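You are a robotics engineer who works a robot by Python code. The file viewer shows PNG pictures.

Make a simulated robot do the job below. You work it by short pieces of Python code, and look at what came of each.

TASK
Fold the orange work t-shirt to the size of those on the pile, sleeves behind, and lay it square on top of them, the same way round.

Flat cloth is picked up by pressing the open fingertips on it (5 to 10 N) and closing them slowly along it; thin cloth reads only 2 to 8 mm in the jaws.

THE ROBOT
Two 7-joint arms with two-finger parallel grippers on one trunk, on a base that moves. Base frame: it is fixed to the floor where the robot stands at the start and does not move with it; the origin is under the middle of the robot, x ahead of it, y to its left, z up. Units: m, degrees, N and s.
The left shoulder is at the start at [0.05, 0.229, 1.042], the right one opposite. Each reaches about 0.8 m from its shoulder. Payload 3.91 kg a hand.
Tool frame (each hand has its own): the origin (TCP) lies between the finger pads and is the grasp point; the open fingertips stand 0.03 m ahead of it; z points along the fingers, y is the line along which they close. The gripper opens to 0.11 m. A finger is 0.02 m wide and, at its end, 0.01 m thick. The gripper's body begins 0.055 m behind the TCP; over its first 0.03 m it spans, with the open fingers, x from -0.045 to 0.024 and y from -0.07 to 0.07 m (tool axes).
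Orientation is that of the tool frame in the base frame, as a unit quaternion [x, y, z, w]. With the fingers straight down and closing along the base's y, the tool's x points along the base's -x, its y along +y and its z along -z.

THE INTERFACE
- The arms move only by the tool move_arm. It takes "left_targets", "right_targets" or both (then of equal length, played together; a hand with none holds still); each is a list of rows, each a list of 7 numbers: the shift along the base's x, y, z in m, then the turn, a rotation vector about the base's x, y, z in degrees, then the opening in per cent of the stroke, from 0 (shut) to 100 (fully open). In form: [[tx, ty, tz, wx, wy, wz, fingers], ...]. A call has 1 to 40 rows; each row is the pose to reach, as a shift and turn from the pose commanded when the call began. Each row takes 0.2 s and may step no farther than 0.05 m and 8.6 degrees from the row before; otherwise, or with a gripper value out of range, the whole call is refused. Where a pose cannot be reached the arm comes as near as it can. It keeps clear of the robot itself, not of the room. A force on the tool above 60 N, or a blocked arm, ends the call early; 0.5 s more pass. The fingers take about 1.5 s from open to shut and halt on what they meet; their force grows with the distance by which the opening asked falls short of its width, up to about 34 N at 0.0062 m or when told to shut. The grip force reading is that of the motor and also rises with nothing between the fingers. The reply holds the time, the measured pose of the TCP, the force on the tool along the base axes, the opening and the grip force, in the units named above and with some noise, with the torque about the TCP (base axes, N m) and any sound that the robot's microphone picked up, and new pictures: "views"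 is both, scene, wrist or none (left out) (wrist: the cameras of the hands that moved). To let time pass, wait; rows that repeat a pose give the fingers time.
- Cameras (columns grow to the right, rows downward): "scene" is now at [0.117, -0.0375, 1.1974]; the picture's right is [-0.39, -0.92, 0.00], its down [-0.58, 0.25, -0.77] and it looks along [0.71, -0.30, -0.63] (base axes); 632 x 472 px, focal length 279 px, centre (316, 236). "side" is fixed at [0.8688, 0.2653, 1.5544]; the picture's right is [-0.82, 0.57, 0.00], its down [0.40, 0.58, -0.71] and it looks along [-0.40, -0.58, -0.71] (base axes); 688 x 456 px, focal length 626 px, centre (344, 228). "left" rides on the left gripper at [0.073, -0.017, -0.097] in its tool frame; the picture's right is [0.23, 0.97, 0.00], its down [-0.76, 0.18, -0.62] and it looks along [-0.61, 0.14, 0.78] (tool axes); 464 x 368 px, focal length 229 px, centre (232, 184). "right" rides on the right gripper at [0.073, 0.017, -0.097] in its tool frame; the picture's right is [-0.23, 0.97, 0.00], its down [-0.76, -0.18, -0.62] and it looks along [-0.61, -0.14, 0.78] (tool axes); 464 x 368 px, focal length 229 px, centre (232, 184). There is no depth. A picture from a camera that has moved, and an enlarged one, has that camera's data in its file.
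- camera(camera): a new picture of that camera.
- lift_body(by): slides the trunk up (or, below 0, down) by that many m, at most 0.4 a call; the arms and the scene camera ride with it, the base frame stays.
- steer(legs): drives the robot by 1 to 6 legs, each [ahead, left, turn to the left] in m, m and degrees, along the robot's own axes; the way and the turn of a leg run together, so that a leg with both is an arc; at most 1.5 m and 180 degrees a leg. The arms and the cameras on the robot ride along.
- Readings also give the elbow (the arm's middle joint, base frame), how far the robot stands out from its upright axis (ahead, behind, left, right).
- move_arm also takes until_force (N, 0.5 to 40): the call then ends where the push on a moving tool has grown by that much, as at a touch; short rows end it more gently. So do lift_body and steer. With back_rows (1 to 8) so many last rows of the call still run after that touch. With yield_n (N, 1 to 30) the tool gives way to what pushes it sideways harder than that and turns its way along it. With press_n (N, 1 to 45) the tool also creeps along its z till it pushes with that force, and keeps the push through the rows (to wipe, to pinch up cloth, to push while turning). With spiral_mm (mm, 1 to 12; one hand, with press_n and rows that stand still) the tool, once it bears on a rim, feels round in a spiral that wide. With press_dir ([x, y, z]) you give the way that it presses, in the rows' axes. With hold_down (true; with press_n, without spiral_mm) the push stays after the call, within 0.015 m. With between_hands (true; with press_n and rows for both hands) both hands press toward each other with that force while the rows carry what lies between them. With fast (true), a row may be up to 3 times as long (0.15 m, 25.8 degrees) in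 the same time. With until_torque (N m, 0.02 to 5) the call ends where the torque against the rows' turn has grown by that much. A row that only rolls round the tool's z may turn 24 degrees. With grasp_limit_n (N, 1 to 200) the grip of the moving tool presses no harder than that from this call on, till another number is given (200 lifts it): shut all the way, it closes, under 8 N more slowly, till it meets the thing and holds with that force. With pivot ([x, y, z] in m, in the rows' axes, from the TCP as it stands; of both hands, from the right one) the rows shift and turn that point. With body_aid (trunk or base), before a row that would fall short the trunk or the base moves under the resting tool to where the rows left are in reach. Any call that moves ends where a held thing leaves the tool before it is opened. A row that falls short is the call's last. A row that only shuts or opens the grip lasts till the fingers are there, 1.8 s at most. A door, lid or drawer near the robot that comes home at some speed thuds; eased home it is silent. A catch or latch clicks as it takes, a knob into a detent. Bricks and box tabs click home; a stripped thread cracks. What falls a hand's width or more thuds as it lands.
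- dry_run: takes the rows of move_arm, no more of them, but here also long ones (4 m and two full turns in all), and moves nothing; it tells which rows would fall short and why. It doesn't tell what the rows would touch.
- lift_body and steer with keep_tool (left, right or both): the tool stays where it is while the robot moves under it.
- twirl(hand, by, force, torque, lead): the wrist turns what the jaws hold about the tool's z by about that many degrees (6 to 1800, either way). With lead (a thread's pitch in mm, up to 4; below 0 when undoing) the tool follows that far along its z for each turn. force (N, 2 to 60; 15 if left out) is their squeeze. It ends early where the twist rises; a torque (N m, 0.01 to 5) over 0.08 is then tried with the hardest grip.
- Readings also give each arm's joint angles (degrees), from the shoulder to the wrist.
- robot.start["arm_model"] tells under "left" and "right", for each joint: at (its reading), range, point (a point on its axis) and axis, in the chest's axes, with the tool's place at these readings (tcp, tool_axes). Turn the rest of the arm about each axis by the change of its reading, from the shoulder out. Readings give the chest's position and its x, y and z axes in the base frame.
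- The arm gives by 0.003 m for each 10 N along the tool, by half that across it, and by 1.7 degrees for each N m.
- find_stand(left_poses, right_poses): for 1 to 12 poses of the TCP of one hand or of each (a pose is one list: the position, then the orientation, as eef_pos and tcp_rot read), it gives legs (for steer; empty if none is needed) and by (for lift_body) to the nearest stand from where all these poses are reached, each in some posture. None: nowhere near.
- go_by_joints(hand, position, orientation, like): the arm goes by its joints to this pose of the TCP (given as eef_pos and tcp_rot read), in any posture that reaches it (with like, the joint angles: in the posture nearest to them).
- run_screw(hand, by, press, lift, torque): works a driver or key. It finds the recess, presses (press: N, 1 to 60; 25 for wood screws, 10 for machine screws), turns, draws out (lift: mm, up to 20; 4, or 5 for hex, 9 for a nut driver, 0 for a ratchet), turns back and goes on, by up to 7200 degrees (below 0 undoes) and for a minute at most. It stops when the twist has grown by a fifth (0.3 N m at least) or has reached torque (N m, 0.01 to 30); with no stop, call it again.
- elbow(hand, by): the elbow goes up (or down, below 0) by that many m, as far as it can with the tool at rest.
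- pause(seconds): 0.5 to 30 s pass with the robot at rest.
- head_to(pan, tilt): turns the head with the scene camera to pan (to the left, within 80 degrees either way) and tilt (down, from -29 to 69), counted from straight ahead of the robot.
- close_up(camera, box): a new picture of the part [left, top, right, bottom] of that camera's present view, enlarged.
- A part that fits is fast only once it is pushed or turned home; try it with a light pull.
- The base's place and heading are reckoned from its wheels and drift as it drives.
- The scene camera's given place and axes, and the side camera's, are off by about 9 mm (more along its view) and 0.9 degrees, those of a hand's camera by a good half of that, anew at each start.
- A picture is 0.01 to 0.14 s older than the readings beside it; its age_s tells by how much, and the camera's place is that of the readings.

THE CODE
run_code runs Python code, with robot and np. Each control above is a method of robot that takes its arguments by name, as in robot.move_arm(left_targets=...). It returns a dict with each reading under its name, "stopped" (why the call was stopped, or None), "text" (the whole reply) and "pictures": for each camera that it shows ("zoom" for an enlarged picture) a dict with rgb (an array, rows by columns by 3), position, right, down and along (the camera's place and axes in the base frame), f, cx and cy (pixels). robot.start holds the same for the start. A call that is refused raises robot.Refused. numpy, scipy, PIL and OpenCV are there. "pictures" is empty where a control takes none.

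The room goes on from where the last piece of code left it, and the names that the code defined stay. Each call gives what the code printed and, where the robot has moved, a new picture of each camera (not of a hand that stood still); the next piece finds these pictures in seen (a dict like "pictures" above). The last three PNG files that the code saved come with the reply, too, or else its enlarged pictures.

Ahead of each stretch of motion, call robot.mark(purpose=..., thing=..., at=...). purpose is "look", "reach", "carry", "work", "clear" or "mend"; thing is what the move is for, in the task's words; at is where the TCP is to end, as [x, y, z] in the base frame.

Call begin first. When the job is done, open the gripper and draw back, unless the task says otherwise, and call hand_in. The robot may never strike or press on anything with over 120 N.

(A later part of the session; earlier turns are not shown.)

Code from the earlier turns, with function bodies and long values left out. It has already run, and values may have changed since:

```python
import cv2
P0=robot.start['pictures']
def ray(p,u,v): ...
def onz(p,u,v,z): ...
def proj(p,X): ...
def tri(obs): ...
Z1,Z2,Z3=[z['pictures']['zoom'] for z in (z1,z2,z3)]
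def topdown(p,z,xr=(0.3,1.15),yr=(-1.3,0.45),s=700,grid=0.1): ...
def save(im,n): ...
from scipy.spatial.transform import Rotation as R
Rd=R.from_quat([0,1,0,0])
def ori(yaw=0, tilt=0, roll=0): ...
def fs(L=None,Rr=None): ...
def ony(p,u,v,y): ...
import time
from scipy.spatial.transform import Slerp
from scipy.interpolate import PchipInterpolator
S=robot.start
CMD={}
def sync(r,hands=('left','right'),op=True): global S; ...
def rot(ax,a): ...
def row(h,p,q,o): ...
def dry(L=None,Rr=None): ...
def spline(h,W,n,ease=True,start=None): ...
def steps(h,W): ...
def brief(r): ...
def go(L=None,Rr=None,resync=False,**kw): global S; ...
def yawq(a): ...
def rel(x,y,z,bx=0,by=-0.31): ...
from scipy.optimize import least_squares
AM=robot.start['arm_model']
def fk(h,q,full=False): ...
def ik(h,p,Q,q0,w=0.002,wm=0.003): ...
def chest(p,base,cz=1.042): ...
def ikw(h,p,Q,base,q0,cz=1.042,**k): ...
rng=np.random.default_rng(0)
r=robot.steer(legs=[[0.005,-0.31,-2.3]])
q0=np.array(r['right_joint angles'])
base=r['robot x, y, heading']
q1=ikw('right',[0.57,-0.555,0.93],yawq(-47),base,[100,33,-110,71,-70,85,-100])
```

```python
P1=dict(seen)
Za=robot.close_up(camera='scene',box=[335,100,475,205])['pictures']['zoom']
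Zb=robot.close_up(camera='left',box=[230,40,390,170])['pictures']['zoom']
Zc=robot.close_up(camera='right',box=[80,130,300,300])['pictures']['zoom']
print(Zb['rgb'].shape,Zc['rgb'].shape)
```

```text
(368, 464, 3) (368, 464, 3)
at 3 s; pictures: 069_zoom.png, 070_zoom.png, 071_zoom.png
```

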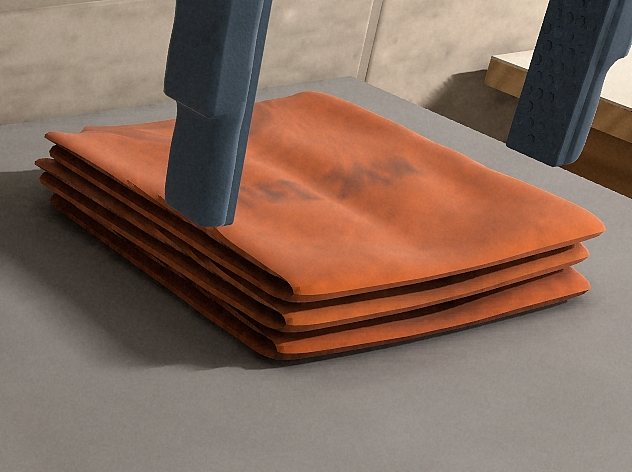

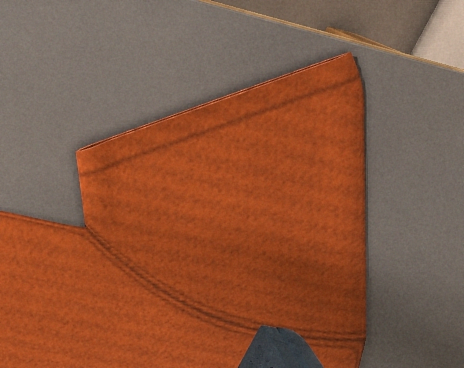

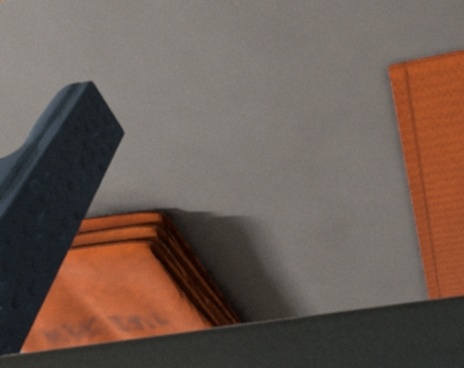

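```python
R0=robot.start; R1=S
def tip(r,h,s,off=(0,0,0)):
    return np.array(r[h+'_eef_pos'])+R.from_quat(r[h+'_tcp_rot']).apply([off[0],s*(r[h+'_grip_width']/2+0.005)+off[1],0.03+off[2]])
def corr(p,c):
    A=np.array([p['right'],p['down'],p['along']]).T
    A2=A@cv2.Rodrigues(np.array(c[3:6],float))[0]
    q=dict(p); q['position']=p['position']+A@np.array(c[:3]); q['right'],q['down'],q['along']=A2.T
    return q
OBS=[]
def ob(cam,pos,p,**k):
    for n,uv in k.items(): OBS.append((cam,pos,p,n,uv))
ob('scene',0,Z3,hemN=(604,210),hemF=(431,83),slNt=(227,402),slNl=(338,303),apN=(309,282),cN=(29,250),apF=(222,111),slFl=(225,99),slFt=(146,93),shN=(88,309))
ob('side',0,P0['side'],hemN=(230.5,169.5),slNt=(472,342),slNl=(370.5,301.5),apN=(352,324))
ob('left',0,P0['left'],slNt=(138,8),slNl=(46,45),apN=(63,79),cN=(214,191),shN=(198,133))
ob('right',0,P0['right'],slNt=(391,63),slNl=(297,130),apN=(308,152))
ob('scene',1,P1['scene'],hemN=(328,230),hemF=(270,151),slNt=(17,381),slNl=(133,300),apN=(125,286),slFt=(99,159),slFl=(144,163))
ob('left',1,Zb,slNt=(351,53),slNl=(77,151),apN=(86,228),shN=(366,340)); ob('left',1,P1['left'],hemN=(10,69))
ob('right',1,Zc,hemN=(389,65),pNL=(150,243))
ob('scene',0,Z1,pNL=(331,240),pNR=(560,196),pFL=(69,120),pFR=(270,91))
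ob('scene',1,Za,pNL=(295,295),pNR=(606,229),pFL=(45,135),pFR=(308,92))
ob('side',0,Z2,pNL=(319,228),pNR=(207,58))
FIX=[('side',P0['side'],tip(R0,'right',-1),(385,78)),('side',P0['side'],tip(R0,'right',1),(440,119)),('side',P0['side'],tip(R0,'left',-1),(540,251)),('side',P0['side'],tip(R0,'left',1),(640,335)),
('side',P0['side'],tip(R1,'left',-1),(354,96)),('side',P0['side'],tip(R1,'left',1),(409,145)),('side',P0['side'],tip(R1,'right',1),(315,17)),
('scene',Za,tip(R1,'right',1),(200,217)),('scene',Za,tip(R1,'right',-1),(542,155)),('scene',P1['scene'],tip(R1,'left',-1),(142,135))]
for c,p,X,uv in FIX: print(c,proj(p,X).round(0),uv)
names=sorted({o[3] for o in OBS}); cams=['scene','side','left','right']
def init(n):
    o=[o for o in OBS if o[3]==n][0]; return onz(o[2],*o[4],0.864 if n[0]=='p' else 0.814)
def unpack(x):
    C={c:x[6*i:6*i+6] for i,c in enumerate(cams)}; zt,zp=x[24:26]; b=x[26:29]
    Pn={n:np.r_[x[29+2*i:31+2*i],zp if n[0]=='p' else zt] for i,n in enumerate(names)}
    return C,b,Pn
def res(x):
    C,b,Pn=unpack(x); e=[]
    for c,pos,p,n,uv in OBS:
        X=Pn[n]
        if pos==1: X=X+[b[0],b[1],0]+np.cross([0,0,b[2]],X-[0,-0.3,0])
        sg=1.0 if p['f']<700 else 0.6*p['f']/279
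        if n[0]=='p': sg*=2
        e+=list((proj(corr(p,C[c]),X)-uv)/sg)
    for c,p,X,uv in FIX: e+=list((proj(corr(p,C[c]),X)-uv)/(0.003*p['f']/np.linalg.norm(X-p['position'])))
    for c in cams:
        k=1 if c in('scene','side') else 0.55
        e+=list(C[c][:3]/(0.006*k))+list(C[c][3:]/np.radians(0.6*k))
    e+=list(b/[0.003,0.003,0.003])
    return np.array(e)
x0=np.r_[np.zeros(24),0.814,0.864,0,0,0,np.concatenate([init(n)[:2] for n in names])]
sol=least_squares(res,x0,x_scale=0.01,loss='soft_l1'); CAL,b,PT=unpack(sol.x)
print('rms',np.sqrt(np.mean(sol.fun**2)),b.round(4))
for c in cams: print(c,CAL[c][:3].round(4),np.degrees(CAL[c][3:]).round(2))
for n in names: print(n,PT[n].round(4))
print('sd z',np.sqrt(np.diag(np.linalg.inv(sol.jac.T@sol.jac)))[24:26])
print('pile w',np.linalg.norm(PT['pNL']-PT['pNR']),np.linalg.norm(PT['pFL']-PT['pFR']),'l',np.linalg.norm(PT['pNL']-PT['pFL']),np.linalg.norm(PT['pNR']-PT['pFR']),'hem',np.linalg.norm(PT['hemN']-PT['hemF']))
```

```text
side [380.  82.] (385, 78)
side [433. 123.] (440, 119)
side [537. 253.] (540, 251)
side [636. 334.] (640, 335)
side [354. 103.] (354, 96)
side [408. 151.] (409, 145)
side [312.  26.] (315, 17)
scene [219. 242.] (200, 217)
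scene [566. 175.] (542, 155)
scene [139. 140.] (142, 135)
rms 0.75829545701126 [0.0005 0.003  0.0031]
scene [-0.0012  0.0061 -0.0092] [-0.32  0.57 -0.22]
side [0.0019 0.0004 0.0068] [-0.25 -0.3  -0.26]
left [ 0.0004 -0.0009  0.006 ] [0.09 0.23 0.22]
right [ 0.0079 -0.0048  0.0057] [ 0.15  0.62 -0.24]
apF [ 1.0491 -0.205   0.8049]
apN [ 0.5523 -0.1815  0.8049]
cN [0.7355 0.1015 0.8049]
hemF [ 1.027  -0.6154  0.8049]
hemN [ 0.5388 -0.5953  0.8049]
pFL [ 0.9804 -0.895   0.8495]
pFR [ 0.9775 -1.1644  0.8495]
pNL [ 0.664  -0.8914  0.8495]
pNR [ 0.6537 -1.1573  0.8495]
shN [0.6    0.0449 0.8049]
slFl [ 1.0988 -0.2224  0.8049]
slFt [ 1.1843 -0.0934  0.8049]
slNl [ 0.5062 -0.1984  0.8049]
slNt [ 0.4274 -0.0599  0.8049]
sd z [0.0027943  0.00419085]
pile w 0.2660981209297032 0.2693936684001467 l 0.3163892302647397 0.32383066081990414 hem 0.48861406504146754
at 3 s; pictures: none, as the robot has not moved
```

```python
def basepose(r=None):
    r=r or S; c=r['chest position']; a=r['chest axes']
    return (c[0],c[1],np.degrees(np.arctan2(a[1][0],a[0][0])))
print(basepose())
qR=yawq(-47.3); qL=yawq(75.5)
pR=np.array([0.575,-0.558,0.835]); pL=np.array([0.4735,-0.0676,0.835])
robot.mark(purpose='reach',thing='orange t-shirt, near sleeve tip and hem corner',at=list(pR))
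tgt=[0.56,-0.565,1.0]
q1=ikw('right',tgt,qR,basepose(),[110,33,-105,71,-75,92,-100]); print(q1)
r=robot.go_by_joints(hand='right',position=tgt,orientation=list(qR.as_quat()),like=list(map(float,q1[0]))); sync(r); brief(r)
L=spline('left',[[pL+[0,-0.03,0.14],yawq(60),60],[pL+[0,0,0.045],qL,46]],14)
Rr=spline('right',[[pR+[0,0,0.045],qR,46]],14)
print(steps('left',L),steps('right',Rr)); d=dry(L,Rr); print(d)
if 'every row' in d: r=go(L,Rr)
```

```text
(-0.0019, -0.3057, np.float64(2.361138599129679))
(array([ 115.,   39., -106.,   69.,  -72.,   97., -102.]), np.float64(0.0), np.float64(0.0), array([ 0.28, -0.41,  0.1 ]))
t 8.6 stopped None base [-0.0034, -0.3028, -2.5] chest [-0.0019, -0.306, 1.0419]
left [0.4645, -0.2453, 1.1182] F [-0.1, 0.3, -0.1] w 0.1099 gf 0.1 J [135.8, 16.7, -111.6, 73.2, -47.0, 97.9, -129.2] el [0.2761, -0.017, 1.254]
right [0.56, -0.5648, 1.0] F [-0.2, 0.1, 0.0] w 0.1099 gf 0.1 J [114.8, 30.1, -107.7, 62.4, -69.0, 95.8, -105.2] el [0.2868, -0.6861, 1.153]
(np.float64(0.0308), np.float64(7.09)) (np.float64(0.0108), np.float64(0.01))
every row is in reach
left err 0.0006 0.2
right err 0.0007 0.3
t 11.9 stopped None base [-0.0034, -0.3028, -2.5] chest [-0.0019, -0.3061, 1.0417]
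left [0.4731, -0.0671, 0.88] F [-0.2, 0.1, 0.2] w 0.0505 gf 0.0 J [119.4, 48.7, -124.3, 101.5, -73.1, 75.6, -57.2] el [0.2609, 0.135, 1.139]
right [0.5746, -0.5586, 0.8801] F [0.0, 0.0, 0.1] w 0.0505 gf 0.1 J [103.4, 30.1, -110.0, 64.7, -74.1, 83.3, -103.2] el [0.3041, -0.687, 1.0991]
wall 0.7
["left joints allow a turn about the tool's z of: [110.0, -230.0]", "right joints allow a turn about the tool's z of: [280.0, -70.0]"]
at 12 s; pictures: scene, right, left, side
```

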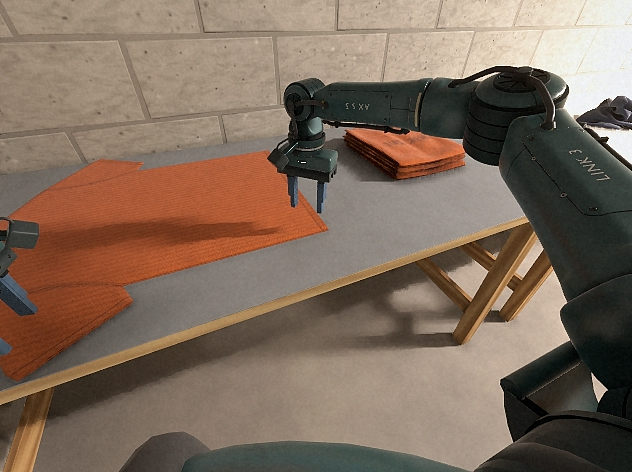

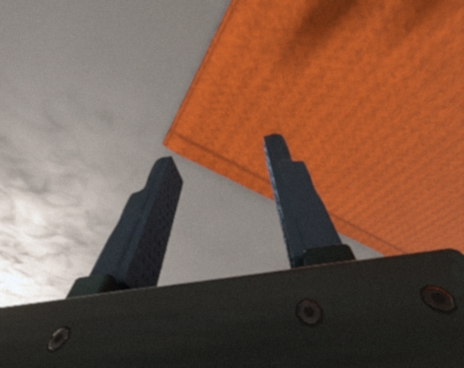

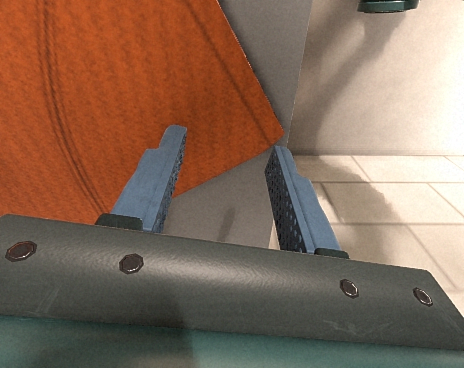

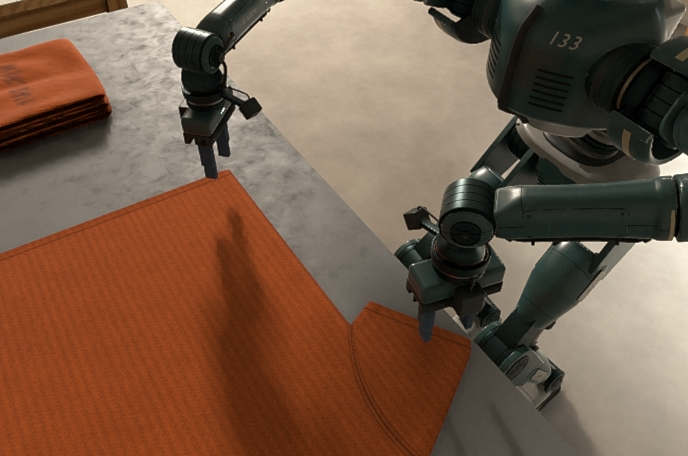

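```python
def basepose(r=None):
    r=r or S; c=r['chest position']; a=r['chest axes']
    return (c[0],c[1],float(np.degrees(np.arctan2(a[0][1],a[0][0]))))
def cc(name,p=None): return corr(p if p is not None else seen[name],CAL[name])
def foot(h,p,pos,q,w,z,k=2):
    im=cv2.resize(p['rgb'],None,fx=k,fy=k,interpolation=cv2.INTER_CUBIC)
    for zz,col in ((None,(0,255,255)),(z,(0,255,0))):
      for s in (-1,1):
        if zz is None: pts=[np.array(S[h+'_eef_pos'])+R.from_quat(S[h+'_tcp_rot']).apply([a,s*(S[h+'_grip_width']/2+b),0.03]) for a,b in ((-.01,0),(.01,0),(.01,.01),(-.01,.01))]
        else:
            pts=[np.array(pos)+q.apply([a,s*(w/2+b),0.03]) for a,b in ((-.01,0),(.01,0),(.01,.01),(-.01,.01))]
            pts=[np.r_[X[:2],z] for X in pts]
        cv2.polylines(im,[np.array([proj(p,X)*k for X in pts]).round().astype(np.int32)],True,col,1)
    return im
save(foot('left',cc('left'),pL,qL,0.05,0.805),'a.png');save(foot('right',cc('right'),pR,qR,0.05,0.805),'b.png')
print(onz(cc('left'),284,134,0.805),onz(cc('right'),164,144,0.805))
print(tri([(cc('left'),284,134),(cc('left',Zb),351,53)]),tri([(cc('right'),164,144),(cc('right',Zc),389,65)]))
```

```text
[ 0.43000722 -0.05577889  0.805     ] [ 0.54232025 -0.59396676  0.805     ]
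(array([ 0.4278, -0.0515,  0.7959]), [0.0002, 0.0002]) (array([ 0.5412, -0.5928,  0.8042]), [0.0018, 0.0018])
at 12 s; pictures: a.png, b.png
```

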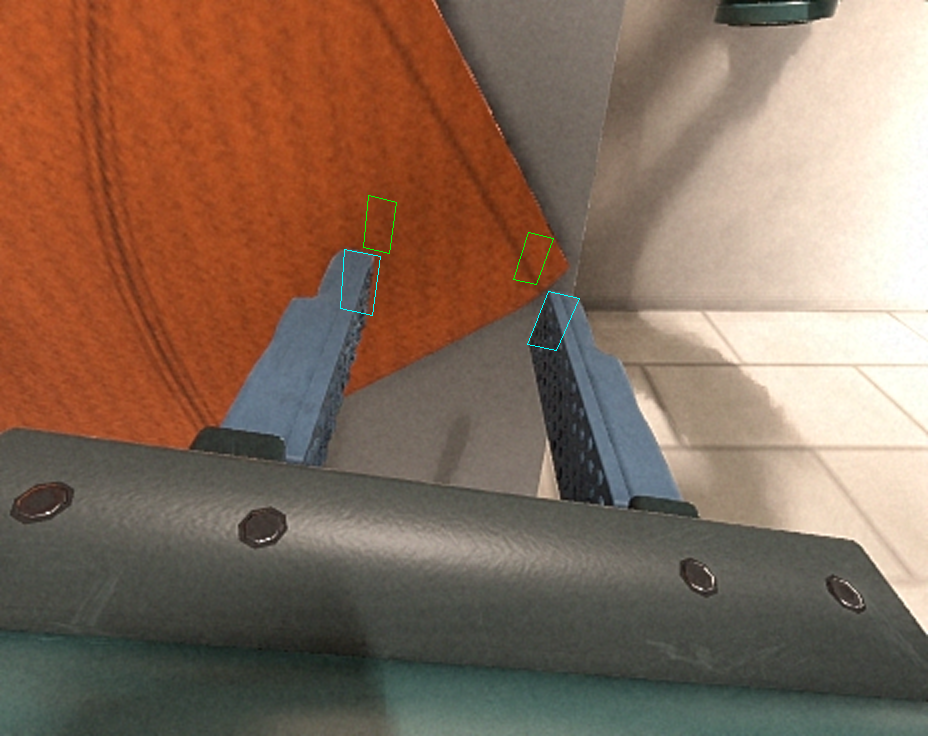

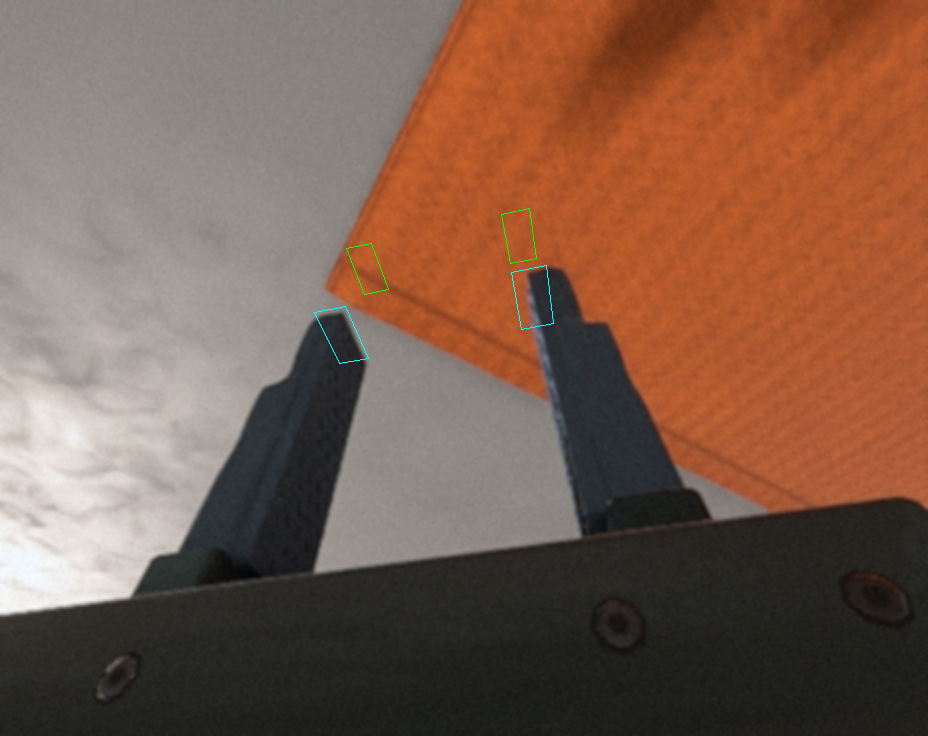

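```python
pL=np.array([0.4745,-0.0660,0.835]); pR=np.array([0.5765,-0.559,0.835])
L=spline('left',[[pL+[0,0,0.008],qL,46]],4); Rr=spline('right',[[pR+[0,0,0.008],qR,46]],4)
r=go(L,Rr)
r=go([CMD['left']]*5,[CMD['right']]*5,press_n=7,resync=True)
```

```text
left err 0.0003 0.2
right err 0.0008 0.3
t 13.2 stopped None base [-0.0034, -0.3028, -2.5] chest [-0.0019, -0.3061, 1.0414]
left [0.4748, -0.0659, 0.8431] F [0.0, 0.1, 0.5] w 0.0505 gf 0.0 J [114.4, 48.8, -124.4, 101.3, -76.8, 72.1, -56.5] el [0.2691, 0.134, 1.121]
right [0.5762, -0.5589, 0.8423] F [-0.1, 0.1, 0.1] w 0.0505 gf 0.1 J [100.4, 29.6, -112.2, 64.3, -74.5, 78.9, -103.5] el [0.308, -0.6851, 1.0849]
wall 0.9
["left joints allow a turn about the tool's z of: [110.0, -230.0]", "right joints allow a turn about the tool's z of: [280.0, -70.0]"]
left err 0.0099 0.2
right err 0.0129 0.3
t 14.5 stopped None base [-0.0034, -0.3028, -2.5] chest [-0.0027, -0.306, 1.042]
left [0.4745, -0.066, 0.8331] F [-0.5, 1.5, 7.9] w 0.0508 gf 0.2 J [113.0, 48.6, -124.6, 101.2, -77.8, 70.9, -56.3] el [0.271, 0.1339, 1.1159]
right [0.5764, -0.5597, 0.8301] F [-0.7, 0.2, 3.2] w 0.0505 gf 0.2 J [99.0, 29.4, -112.4, 63.9, -75.0, 77.7, -103.6] el [0.31, -0.684, 1.0781]
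wall 4.5
["left joints allow a turn about the tool's z of: [110.0, -230.0]", "right joints allow a turn about the tool's z of: [280.0, -70.0]"]
at 14 s; pictures: scene, right, left, side
```

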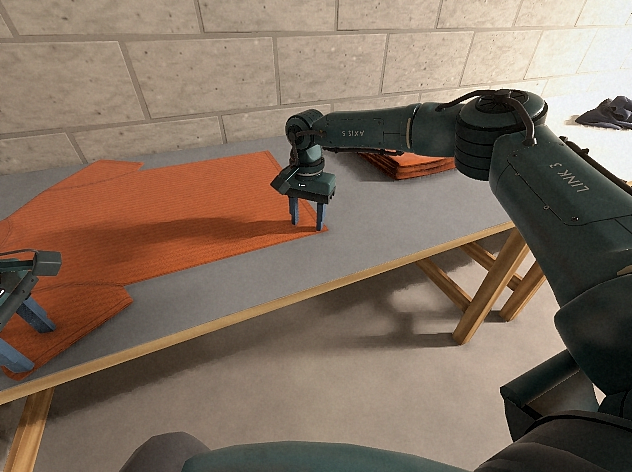

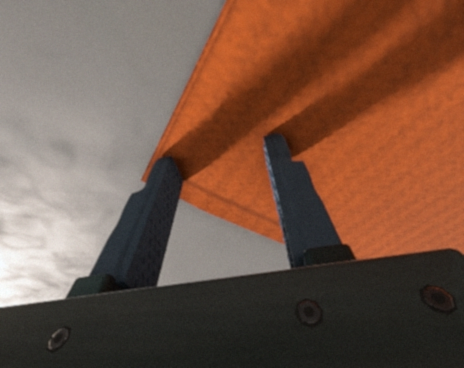

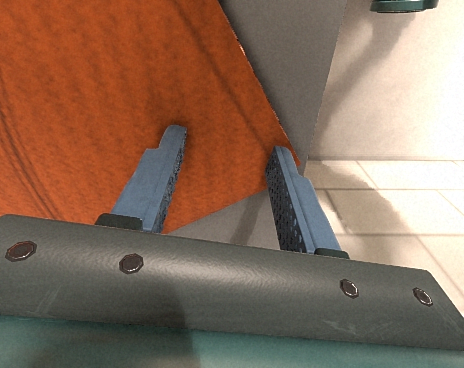

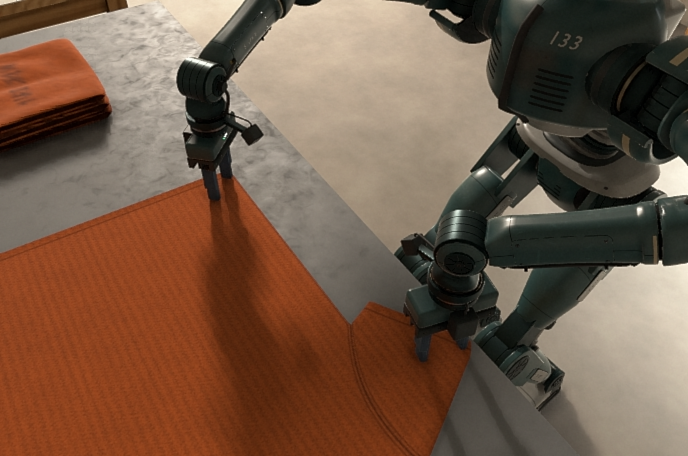

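```python
dL=np.array([0.968,-0.25,0]); dR=np.array([0.735,0.678,0])
def pinchrows(h,d,o0,n=10,pre=2,post=2,frac=0.9):
    p,q,_=CMD[h]; W=[[p,q,o0]]*pre
    for i in range(1,n+1):
        o=o0*(1-i/n); W.append([p+d*frac*(o0-o)/100*0.11/2,q,o])
    return W+[W[-1]]*post
robot.mark(purpose='work',thing='orange t-shirt, pinch near sleeve tip and hem corner',at=list(pR+dR*0.023))
r=go(pinchrows('left',dL,46),pinchrows('right',dR,46),press_n=7,resync=True)
```

```text
left err 0.001 0.3
right err 0.0004 0.2
t 17.5 stopped None base [-0.0034, -0.3028, -2.5] chest [-0.003, -0.3062, 1.0418]
left [0.4956, -0.0714, 0.8332] F [-2.1, 0.2, 7.4] w 0.004 gf 6.7 J [111.1, 45.6, -123.2, 95.7, -76.4, 71.1, -58.5] el [0.284, 0.1209, 1.114]
right [0.5932, -0.5446, 0.83] F [-0.9, -1.3, 6.3] w 0.004 gf 9.9 J [97.5, 24.7, -111.4, 57.0, -74.3, 78.6, -105.4] el [0.322, -0.6609, 1.072]
wall 18.9
["left joints allow a turn about the tool's z of: [110.0, -230.0]", "right joints allow a turn about the tool's z of: [280.0, -60.0]"]
at 17 s; pictures: scene, right, left, side
```

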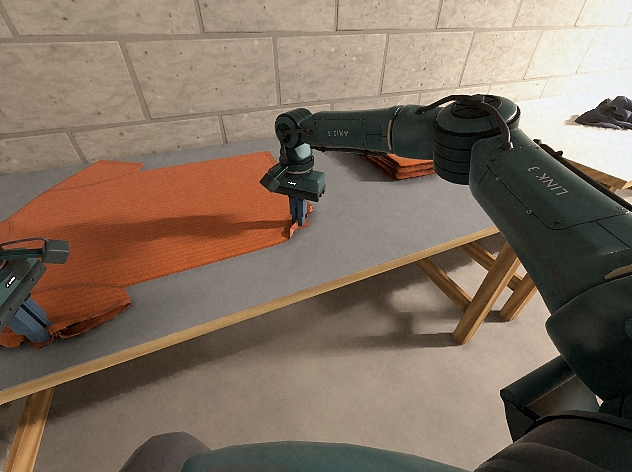

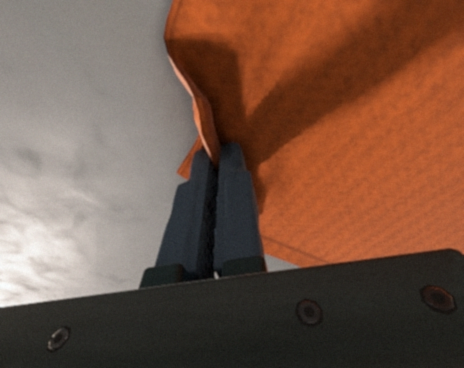

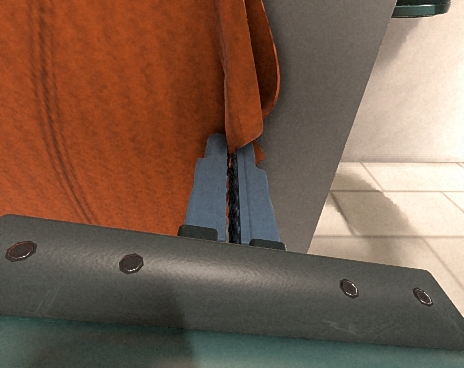

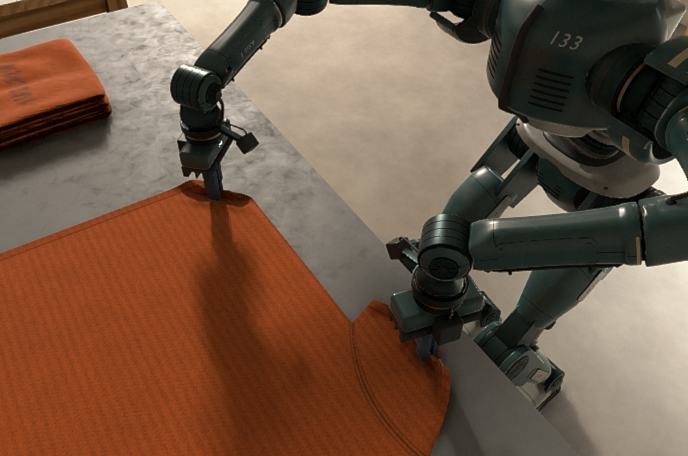

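```python
z=robot.close_up(camera='scene',box=[0,260,160,380])
z=robot.close_up(camera='side',box=[150,140,290,235])
z=robot.close_up(camera='left',box=[150,0,350,190])
```

```text
at 17 s; pictures: 081_zoom.png, 082_zoom.png, 083_zoom.png
```

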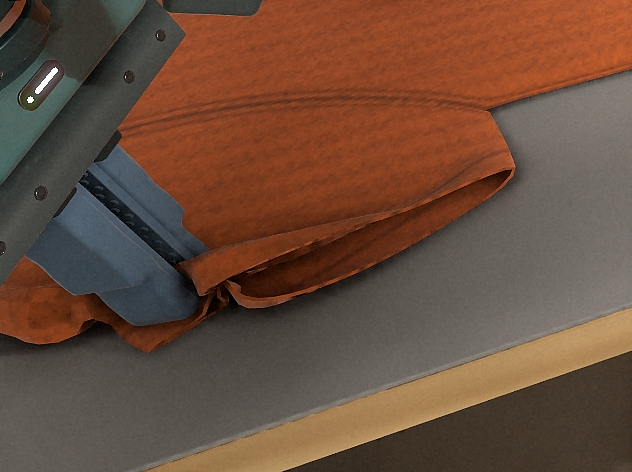

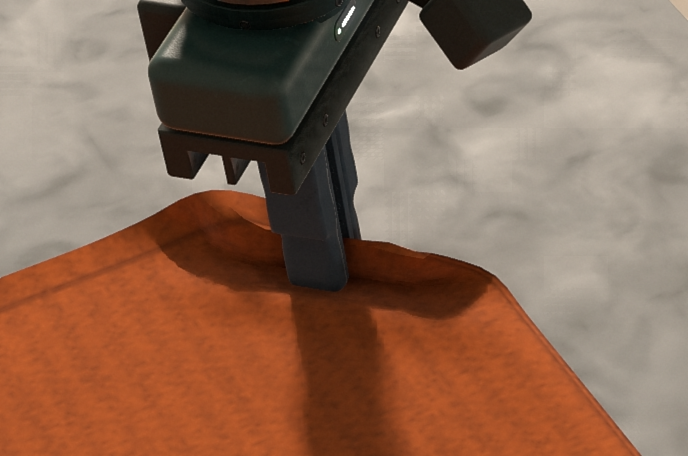

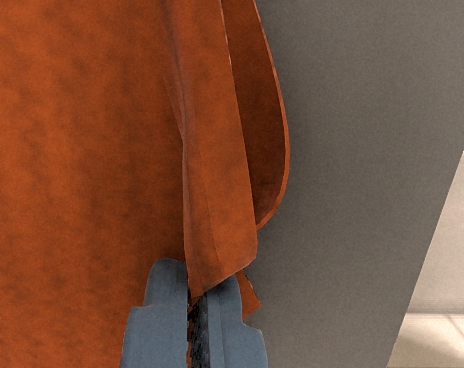

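```python
eu=np.array([0.9992,-0.040,0]); ev=np.array([0.040,0.9992,0]); ez=np.array([0,0,1.])
gL=CMD['left'][0].copy(); gR=CMD['right'][0].copy()
CMD['left'][2]=0;CMD['right'][2]=0
L=spline('left',[[gL+ez*0.02-eu*0.003,qL,0],[gL+ez*0.04-eu*0.05,qL,0],[gL+ez*0.045-eu*0.205,qL,0]],16)
Rr=spline('right',[[gR+ez*0.012-eu*0.006,qR,0],[gR+ez*0.02-eu*0.056,qR,0],[gR+ez*0.022-eu*0.211,qR,0]],16)
# keep both hands in step
Rr=[[gR+eu*((w[0]-gL)@eu)*1.03+ez*(w[0][2]-gL[2])*0.5,qR,0] for w in L]
print(steps('left',L),steps('right',Rr)); d=dry(L,Rr); print(d)
robot.mark(purpose='work',thing='orange t-shirt, draw it nearer for the folds',at=list(L[-1][0]))
if 'every row' in d: r=go(L,Rr)
```

```text
(np.float64(0.0184), np.float64(0.19)) (np.float64(0.0184), np.float64(0.42))
every row is in reach
left err 0.0036 0.5
right err 0.0045 0.4
t 21.1 stopped None base [-0.0034, -0.3028, -2.5] chest [-0.0019, -0.306, 1.0424]
left [0.2923, -0.0634, 0.875] F [0.4, 0.0, -0.1] w 0.0036 gf 6.0 J [124.7, 72.1, -121.3, 142.0, -82.3, 83.8, -35.5] el [0.1668, 0.2061, 1.0971]
right [0.3826, -0.5353, 0.8481] F [0.2, 0.2, -0.1] w 0.004 gf 9.2 J [111.1, 52.4, -115.9, 118.8, -82.6, 76.3, -72.8] el [0.222, -0.7789, 1.107]
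wall 19.5
["left joints allow a turn about the tool's z of: [130.0, -210.0]", "right joints allow a turn about the tool's z of: [250.0, -100.0]"]
at 21 s; pictures: scene, right, left, side
```

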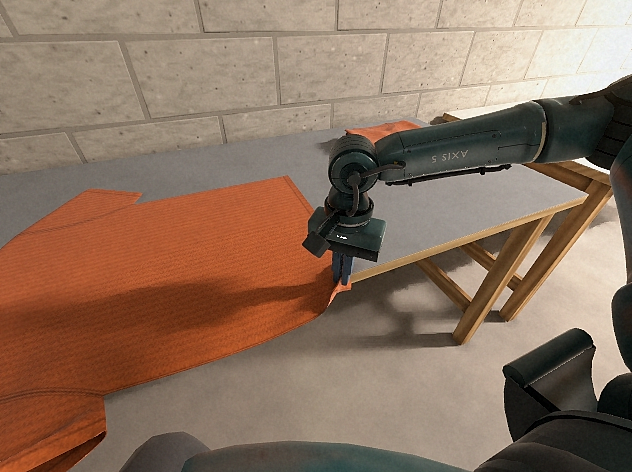

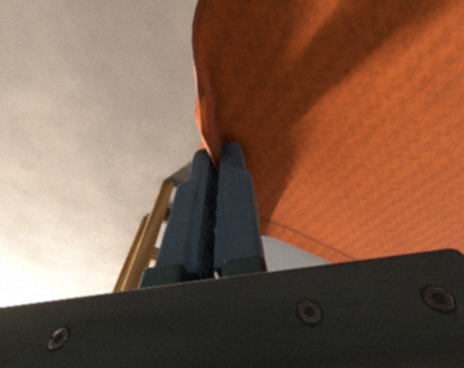

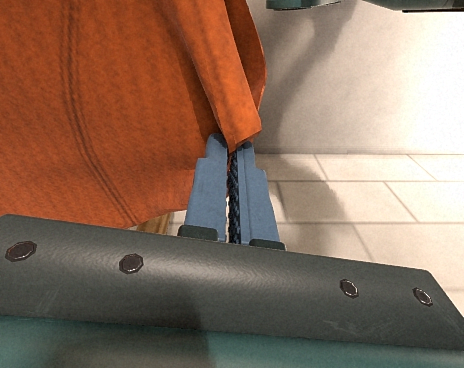

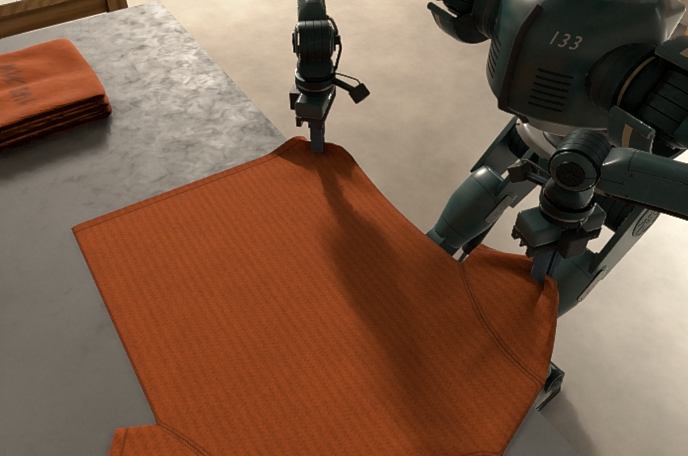

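```python
ZT=0.803
save(topdown(cc('side'),ZT,xr=(0.25,1.1),yr=(-0.75,0.25),s=1000),'a.png')
save(topdown(cc('scene'),ZT,xr=(0.25,1.1),yr=(-0.75,0.25),s=1000),'b.png')
for n,uv in dict(hemF=(72,229),apF=(158,424),slFl=(115,429)).items(): print(n,onz(cc('side'),*uv,ZT).round(3),PT[n].round(3))
for n,uv in dict(hemF=(287,176),apF=(137,204),slFl=(143,193),slFt=(86,190)).items(): print(n,onz(cc('scene'),*uv,ZT).round(3),PT[n].round(3))
```

```text
hemF [ 0.83  -0.605  0.803] [ 1.027 -0.615  0.805]
apF [ 0.846 -0.192  0.803] [ 1.049 -0.205  0.805]
slFl [ 0.894 -0.216  0.803] [ 1.099 -0.222  0.805]
hemF [ 0.825 -0.599  0.803] [ 1.027 -0.615  0.805]
apF [ 0.844 -0.197  0.803] [ 1.049 -0.205  0.805]
slFl [ 0.897 -0.211  0.803] [ 1.099 -0.222  0.805]
slFt [ 0.98  -0.071  0.803] [ 1.184 -0.093  0.805]
at 21 s; pictures: a.png, b.png
```

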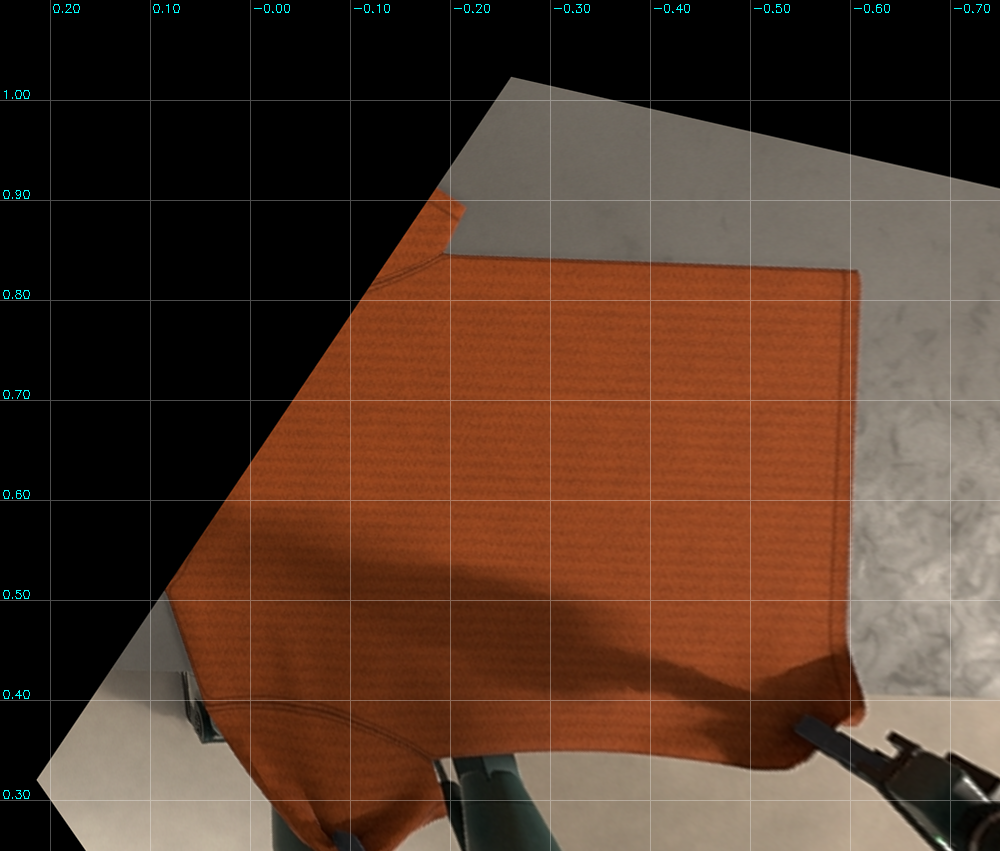

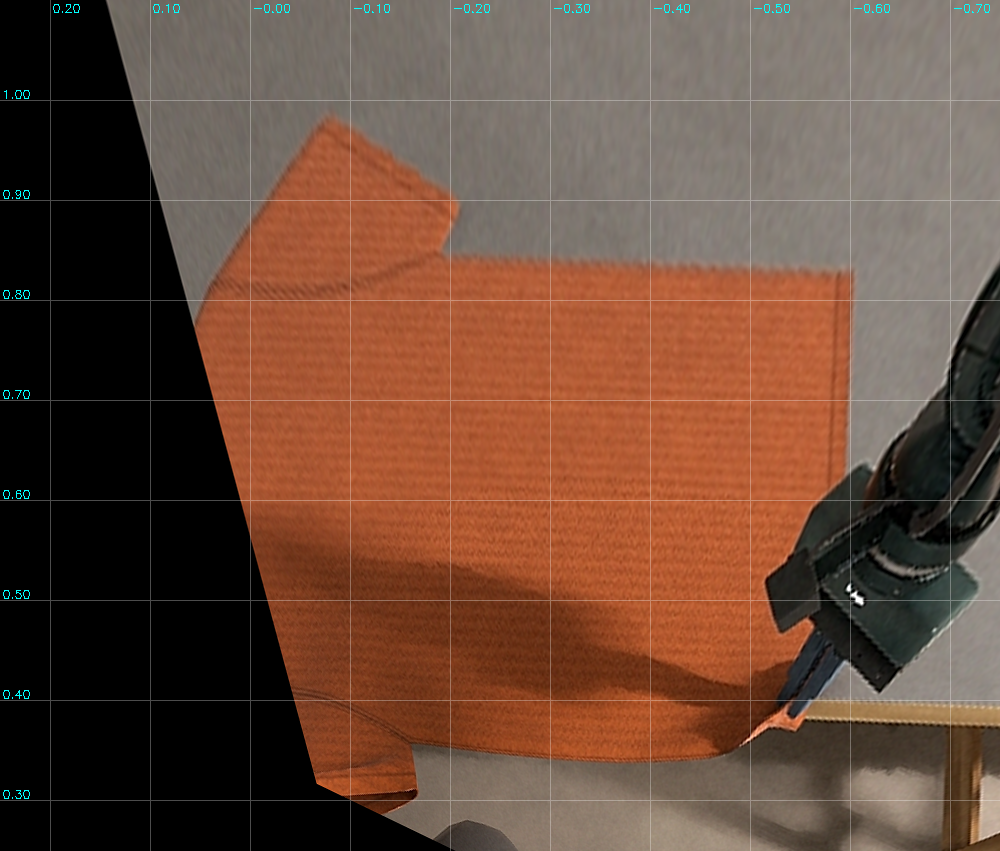

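```python
O=np.array([0.584,-0.592,0.80])
def W(u,v,z=0): return O+eu*u+ev*v+ez*z
def UV(p): d=np.array(p)-O; return np.array([d@eu,d@ev,d[2]]).round(4)
def tipof(h): p,q,_=CMD[h]; return p+q.apply([0,0,0.03])
print(UV(tipof('left')),UV(tipof('right')))
def foldpose(q0,d0,um,rad,hgt,v,phi,z0,z1,sgn=1,k=0.75):
    # sgn=+1: near flap goes toward +u
    a=np.radians(phi); Rv=rot(ev,sgn*phi); r0=np.cross(ez,d0)
    if r0@ev*sgn<0: r0=-r0
    q=rot(Rv.apply(r0),-k*phi)*Rv*q0
    zb=z0+(z1-z0)*phi/180
    F=W(um-sgn*rad*np.cos(a),v,zb+(hgt-(z0+z1)/2)*np.sin(a))
    return [F-q.apply([0,0,0.03]),q,0]
um=-0.139
fL=lambda ph: foldpose(qL,dL,um,0.169,0.145,0.518,ph,0.045,0.022)
fR=lambda ph: foldpose(qR,dR,um,0.056,0.058,0.050,ph,0.020,0.020)
for ph in (0,45,90,110,135,180): print(ph,fL(ph)[0].round(3),fL(ph)[1].apply([0,0,1]).round(2),fR(ph)[0].round(3),fR(ph)[1].apply([0,0,1]).round(2))
phs=np.linspace(0,110,14)[1:]
print(dry([fL(p) for p in phs],[fR(p) for p in phs]))
def track(h,poses,bases,q=None,cz=1.042):
    q=S[h+'_joint angles'] if q is None else q
    for p,b in zip(poses,bases):
        r=ikw(h,p[0],p[1],b,q,cz=cz); q=r[0]; print(h,np.round(b,2),r[0],r[1],r[2],r[3])
    return q
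b0=basepose(); b1=(0.272,-0.315,-8)
for h,f in (('left',fL),('right',fR)):
    track(h,[f(p) for p in (50,110,110,110,145,180)],[b0,b0,(0.14,-0.31,-5),b1,b1,b1])
q=list(yawq(90).as_quat())
print(fs([[0.945,-0.085,0.833]+q],[[0.8,-0.565,0.833]+list(yawq(-135).as_quat())]))
```

```text
[-0.3142  0.5166  0.0482] [-0.2039  0.0477  0.0225]
0 [ 0.297 -0.062  0.875] [ 0.  0. -1.] [ 0.391 -0.534  0.85 ] [ 0.  0. -1.]
45 [ 0.353 -0.061  0.947] [-0.21 -0.11 -0.97] [ 0.416 -0.547  0.873] [-0.29  0.4  -0.87]
90 [ 0.478 -0.063  0.972] [-0.39 -0.18 -0.9 ] [ 0.458 -0.557  0.878] [-0.36  0.67 -0.65]
110 [ 0.537 -0.065  0.962] [-0.46 -0.19 -0.87] [ 0.476 -0.559  0.874] [-0.33  0.71 -0.61]
135 [ 0.602 -0.068  0.931] [-0.55 -0.19 -0.82] [ 0.496 -0.559  0.866] [-0.32  0.71 -0.63]
180 [ 0.656 -0.072  0.843] [-0.7  -0.12 -0.71] [ 0.517 -0.554  0.841] [-0.48  0.52 -0.71]
every row is in reach
left [-0.   -0.31 -2.37] [ 123.   63. -112.  114.  -59.   95.  -49.] 0.0 0.0 [0.19 0.5  0.08]
left [-0.   -0.31 -2.37] [ 107.   29. -113.   47.  -49.  113.  -70.] 0.0 0.0 [0.32 0.36 0.08]
left [ 0.14 -0.31 -5.  ] [ 117.   59. -111.   99.  -48.  103.  -45.] 0.0 0.0 [0.21 0.49 0.07]
left [ 0.27 -0.32 -8.  ] [116.  84. -98. 130. -46. 106. -28.] 0.0 0.0 [0.1  0.54 0.02]
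left [ 0.27 -0.32 -8.  ] [ 104.   70. -102.  110.  -51.  105.  -33.] 0.0 0.0 [0.17 0.51 0.03]
left [ 0.27 -0.32 -8.  ] [  93.   60. -105.   95.  -54.  105.  -36.] 0.0 0.0 [0.22 0.49 0.  ]
right [-0.   -0.31 -2.37] [ 102.   54. -109.   92.  -50.   83.  -92.] 0.0 0.0 [ 0.25 -0.47  0.04]
right [-0.   -0.31 -2.37] [  95.   47. -108.   68.  -30.   89.  -72.] 0.0 0.0 [ 0.27 -0.44  0.01]
right [ 0.14 -0.31 -5.  ] [  97.   68. -108.  105.  -37.   77.  -63.] 0.0 0.0 [ 0.18 -0.51  0.01]
right [ 0.27 -0.32 -8.  ] [  97.   85. -109.  130.  -44.   74.  -57.] 0.0 0.0 [ 0.1  -0.54 -0.  ]
right [ 0.27 -0.32 -8.  ] [  97.   79. -110.  125.  -45.   73.  -33.] 0.0 0.0 [ 0.13 -0.53  0.  ]
right [ 0.27 -0.32 -8.  ] [  97.   67. -111.  119.  -49.   79.   -9.] 0.0 0.0 [ 0.19 -0.51  0.01]
legs: None by: None
at 21 s; pictures: scene, side
```

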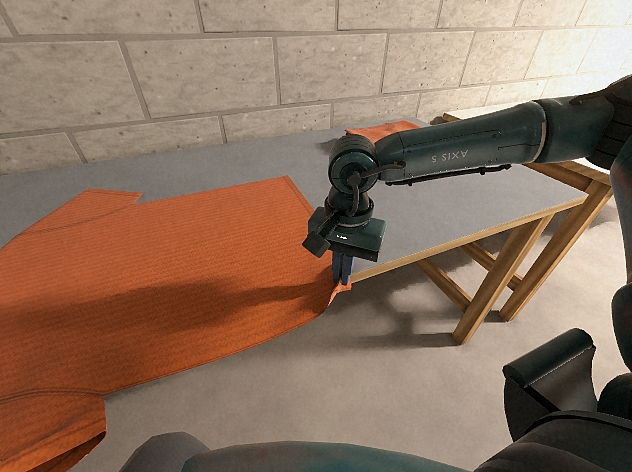

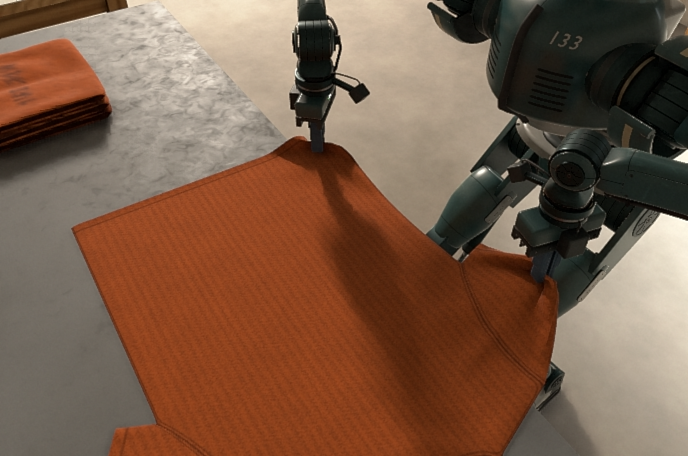

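```python
fL=lambda ph: foldpose(qL,dL,um,0.178,0.155,0.518,ph,0.048,0.022)
fR=lambda ph: foldpose(qR,dR,um,0.065,0.068,0.049,ph,0.022,0.020)
t=np.arange(1,15)/14; phs=105*(0.5*t+0.5*(3*t*t-2*t**3))
L=[fL(p) for p in phs]; Rr=[fR(p) for p in phs]
print(steps('left',L),steps('right',Rr)); d=dry(L,Rr); print(d)
robot.mark(purpose='work',thing='orange t-shirt, fold near side and sleeve over the back',at=list(fL(180)[0]))
if 'every row' in d: r=go(L,Rr)
for x in (0.85,0.88,0.91): print(x,fs([[x,-0.085,0.833]+q],[[x,-0.565,0.833]+list(yawq(-135).as_quat())]))
```

```text
(np.float64(0.0276), np.float64(2.9)) (np.float64(0.0102), np.float64(6.61))
every row is in reach
left err 0.0036 0.5
right err 0.0048 0.4
t 24.6 stopped None base [-0.0034, -0.3028, -2.5] chest [-0.0019, -0.306, 1.0425]
left [0.5259, -0.0658, 0.9716] F [0.3, 0.0, 0.1] w 0.0033 gf 4.7 J [110.6, 31.3, -115.0, 53.0, -47.2, 110.7, -67.8] el [0.323, 0.0561, 1.1309]
right [0.4744, -0.559, 0.88] F [0.7, 0.7, -2.3] w 0.004 gf 9.0 J [96.0, 47.5, -109.6, 68.8, -29.3, 88.7, -75.8] el [0.252, -0.762, 1.059]
wall 18.2
["left joints allow a turn about the tool's z of: [100.0, -250.0]", "right joints allow a turn about the tool's z of: [260.0, -100.0]"]
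0.85 legs: None by: None
0.88 legs: None by: None
0.91 legs: None by: None
at 25 s; pictures: scene, right, left, side
```

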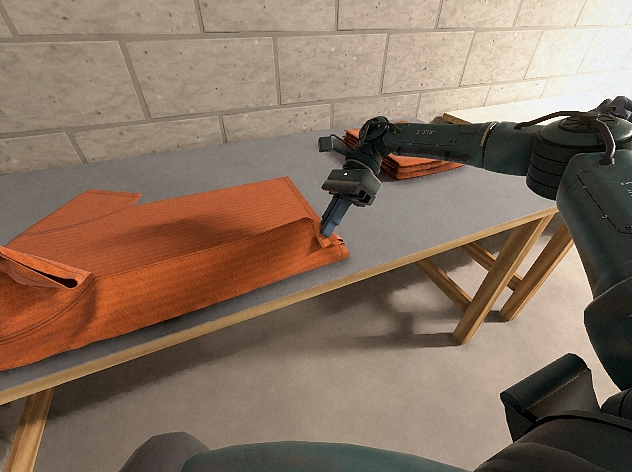

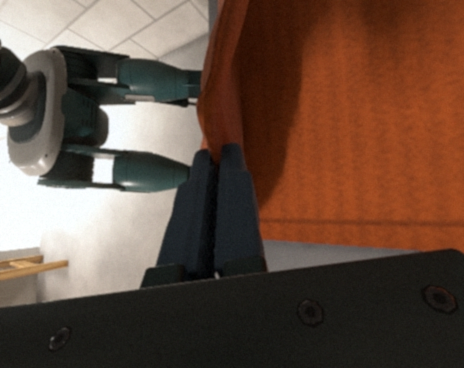

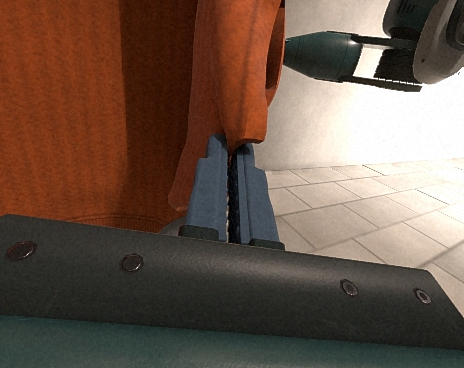

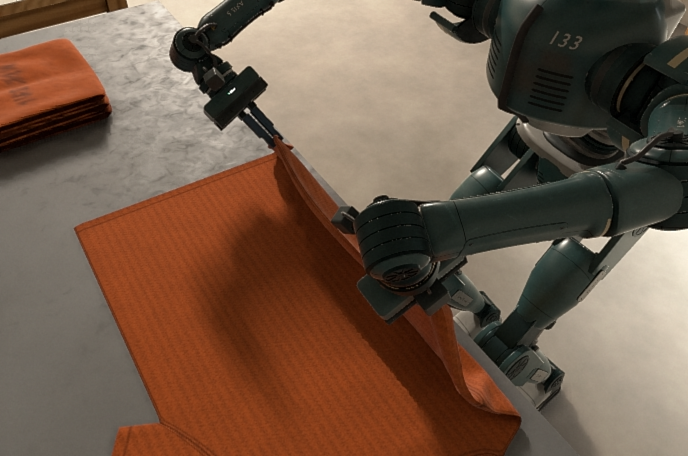

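```python
Zd=robot.close_up(camera='right',box=[0,20,240,210])['pictures']['zoom']
Ze=robot.close_up(camera='side',box=[440,0,688,260])['pictures']['zoom']
Zf=robot.close_up(camera='left',box=[270,0,464,150])['pictures']['zoom']
```

```text
at 25 s; pictures: 096_zoom.png, 097_zoom.png, 098_zoom.png
```

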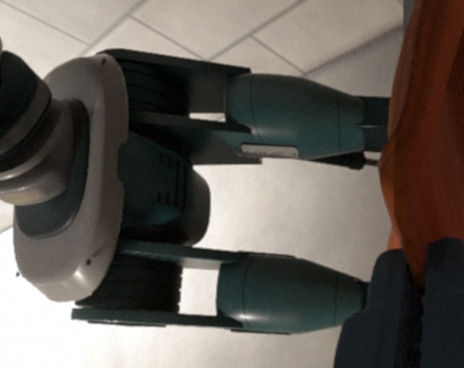

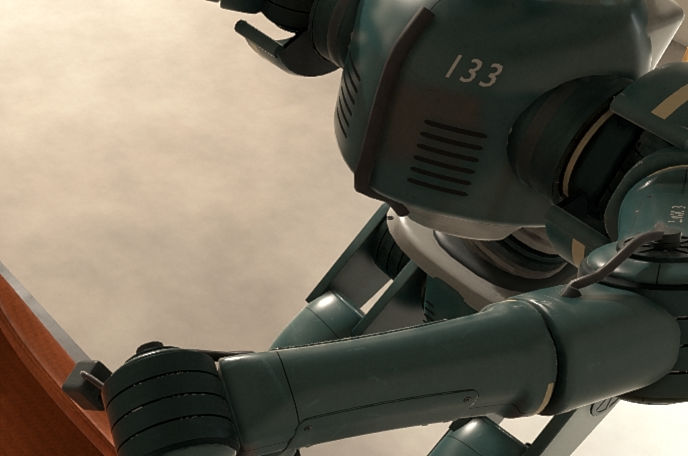

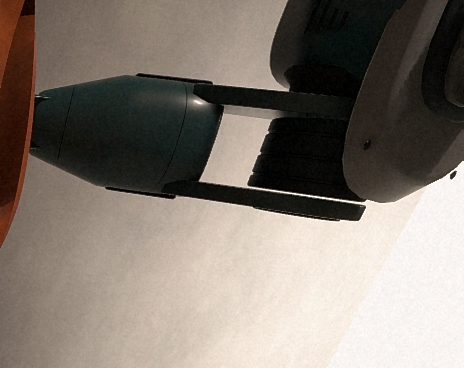

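```python
print('screw L',tri([(cc('right',Zd),104,59),(cc('left',Zf),367,145)]))
print('thigh top L',tri([(cc('right',Zd),232,105),(cc('left',Zf),218,140),(cc('side',Ze),475,422)]))
print('thigh top R',tri([(cc('right',Zd),222,290),(cc('side',Ze),338,297)]))
print('chest front',[ony(cc('side',Ze),u,v,-0.312) for u,v in [(358,190),(375,110),(400,50),(428,10)]])
print('pelvis front',ony(cc('right',Zd),124,150,-0.31), ony(cc('side',Ze),405,255,-0.31))
```

```text
screw L (array([-0.0372, -0.1849,  0.7675]), [0.001, 0.001])
thigh top L (array([ 0.0136, -0.1915,  0.6474]), [0.0094, 0.018, 0.0117])
thigh top R (array([-0.0041, -0.4505,  0.644 ]), [0.0046, 0.0046])
chest front [array([ 0.168, -0.312,  0.956]), array([ 0.167, -0.312,  1.04 ]), array([ 0.151, -0.312,  1.093]), array([ 0.127, -0.312,  1.122])]
pelvis front [ 0.009 -0.31   0.761] [ 0.075 -0.31   0.841]
at 25 s; pictures: none, as the robot has not moved
```

```python
def legto(b1):
    b0=basepose(); dth=b1[2]-b0[2]; d=rot([0,0,1],-(b0[2]+dth/2)).apply([b1[0]-b0[0],b1[1]-b0[1],0])
    k=1 if abs(dth)<1e-3 else np.radians(dth/2)/np.sin(np.radians(dth/2))
    return [float(d[0]*k),float(d[1]*k),float(dth)]
leg=legto((0.268,-0.315,-8)); print(leg)
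r=robot.steer(legs=[leg],keep_tool='both'); S=r; brief(r); print(basepose()); print(r['text'][-400:])
print(CMD['left'][0],CMD['right'][0])
```

```text
[0.26971793994128695, 0.015427579266234798, -5.6329003615824575]
t 31.3 stopped None base [0.2626, -0.3164, -7.8] chest [0.2626, -0.3167, 1.0422]
left [0.5211, -0.0663, 0.9716] F [0.0, 0.0, -0.3] w 0.0033 gf 4.6 J [132.1, 84.4, -112.2, 131.6, -44.0, 106.0, -28.5] el [0.4281, 0.2011, 1.0689]
right [0.4691, -0.5606, 0.88] F [1.0, 0.3, -2.4] w 0.004 gf 9.5 J [100.1, 84.2, -110.5, 129.6, -42.9, 75.2, -60.1] el [0.2879, -0.861, 1.044]
(0.2626, -0.3167, -8.036111172156225)
ip_force: 9.5
right_joint angles: [100.1, 84.2, -110.5, 129.6, -42.9, 75.2, -60.1]
right_elbow: [0.2879, -0.861, 1.044]
trunk travel left (down, up): [-0.262, 0.241]
robot x, y, heading: [0.2626, -0.3164, -7.8]
stands out: [0.38, 0.3, 0.6, 0.6]
chest position: [0.2626, -0.3167, 1.0422]
chest axes: [[0.9902, -0.1398, 0.0003], [0.1398, 0.9902, 0.0], [-0.0003, 0.0, 1.0]]
head pan, tilt: [-23.2, 39.3]
[ 0.52519913 -0.06501384  0.97500995] [ 0.47408    -0.55937628  0.88481989]
at 31 s; pictures: scene, right, left, side
```

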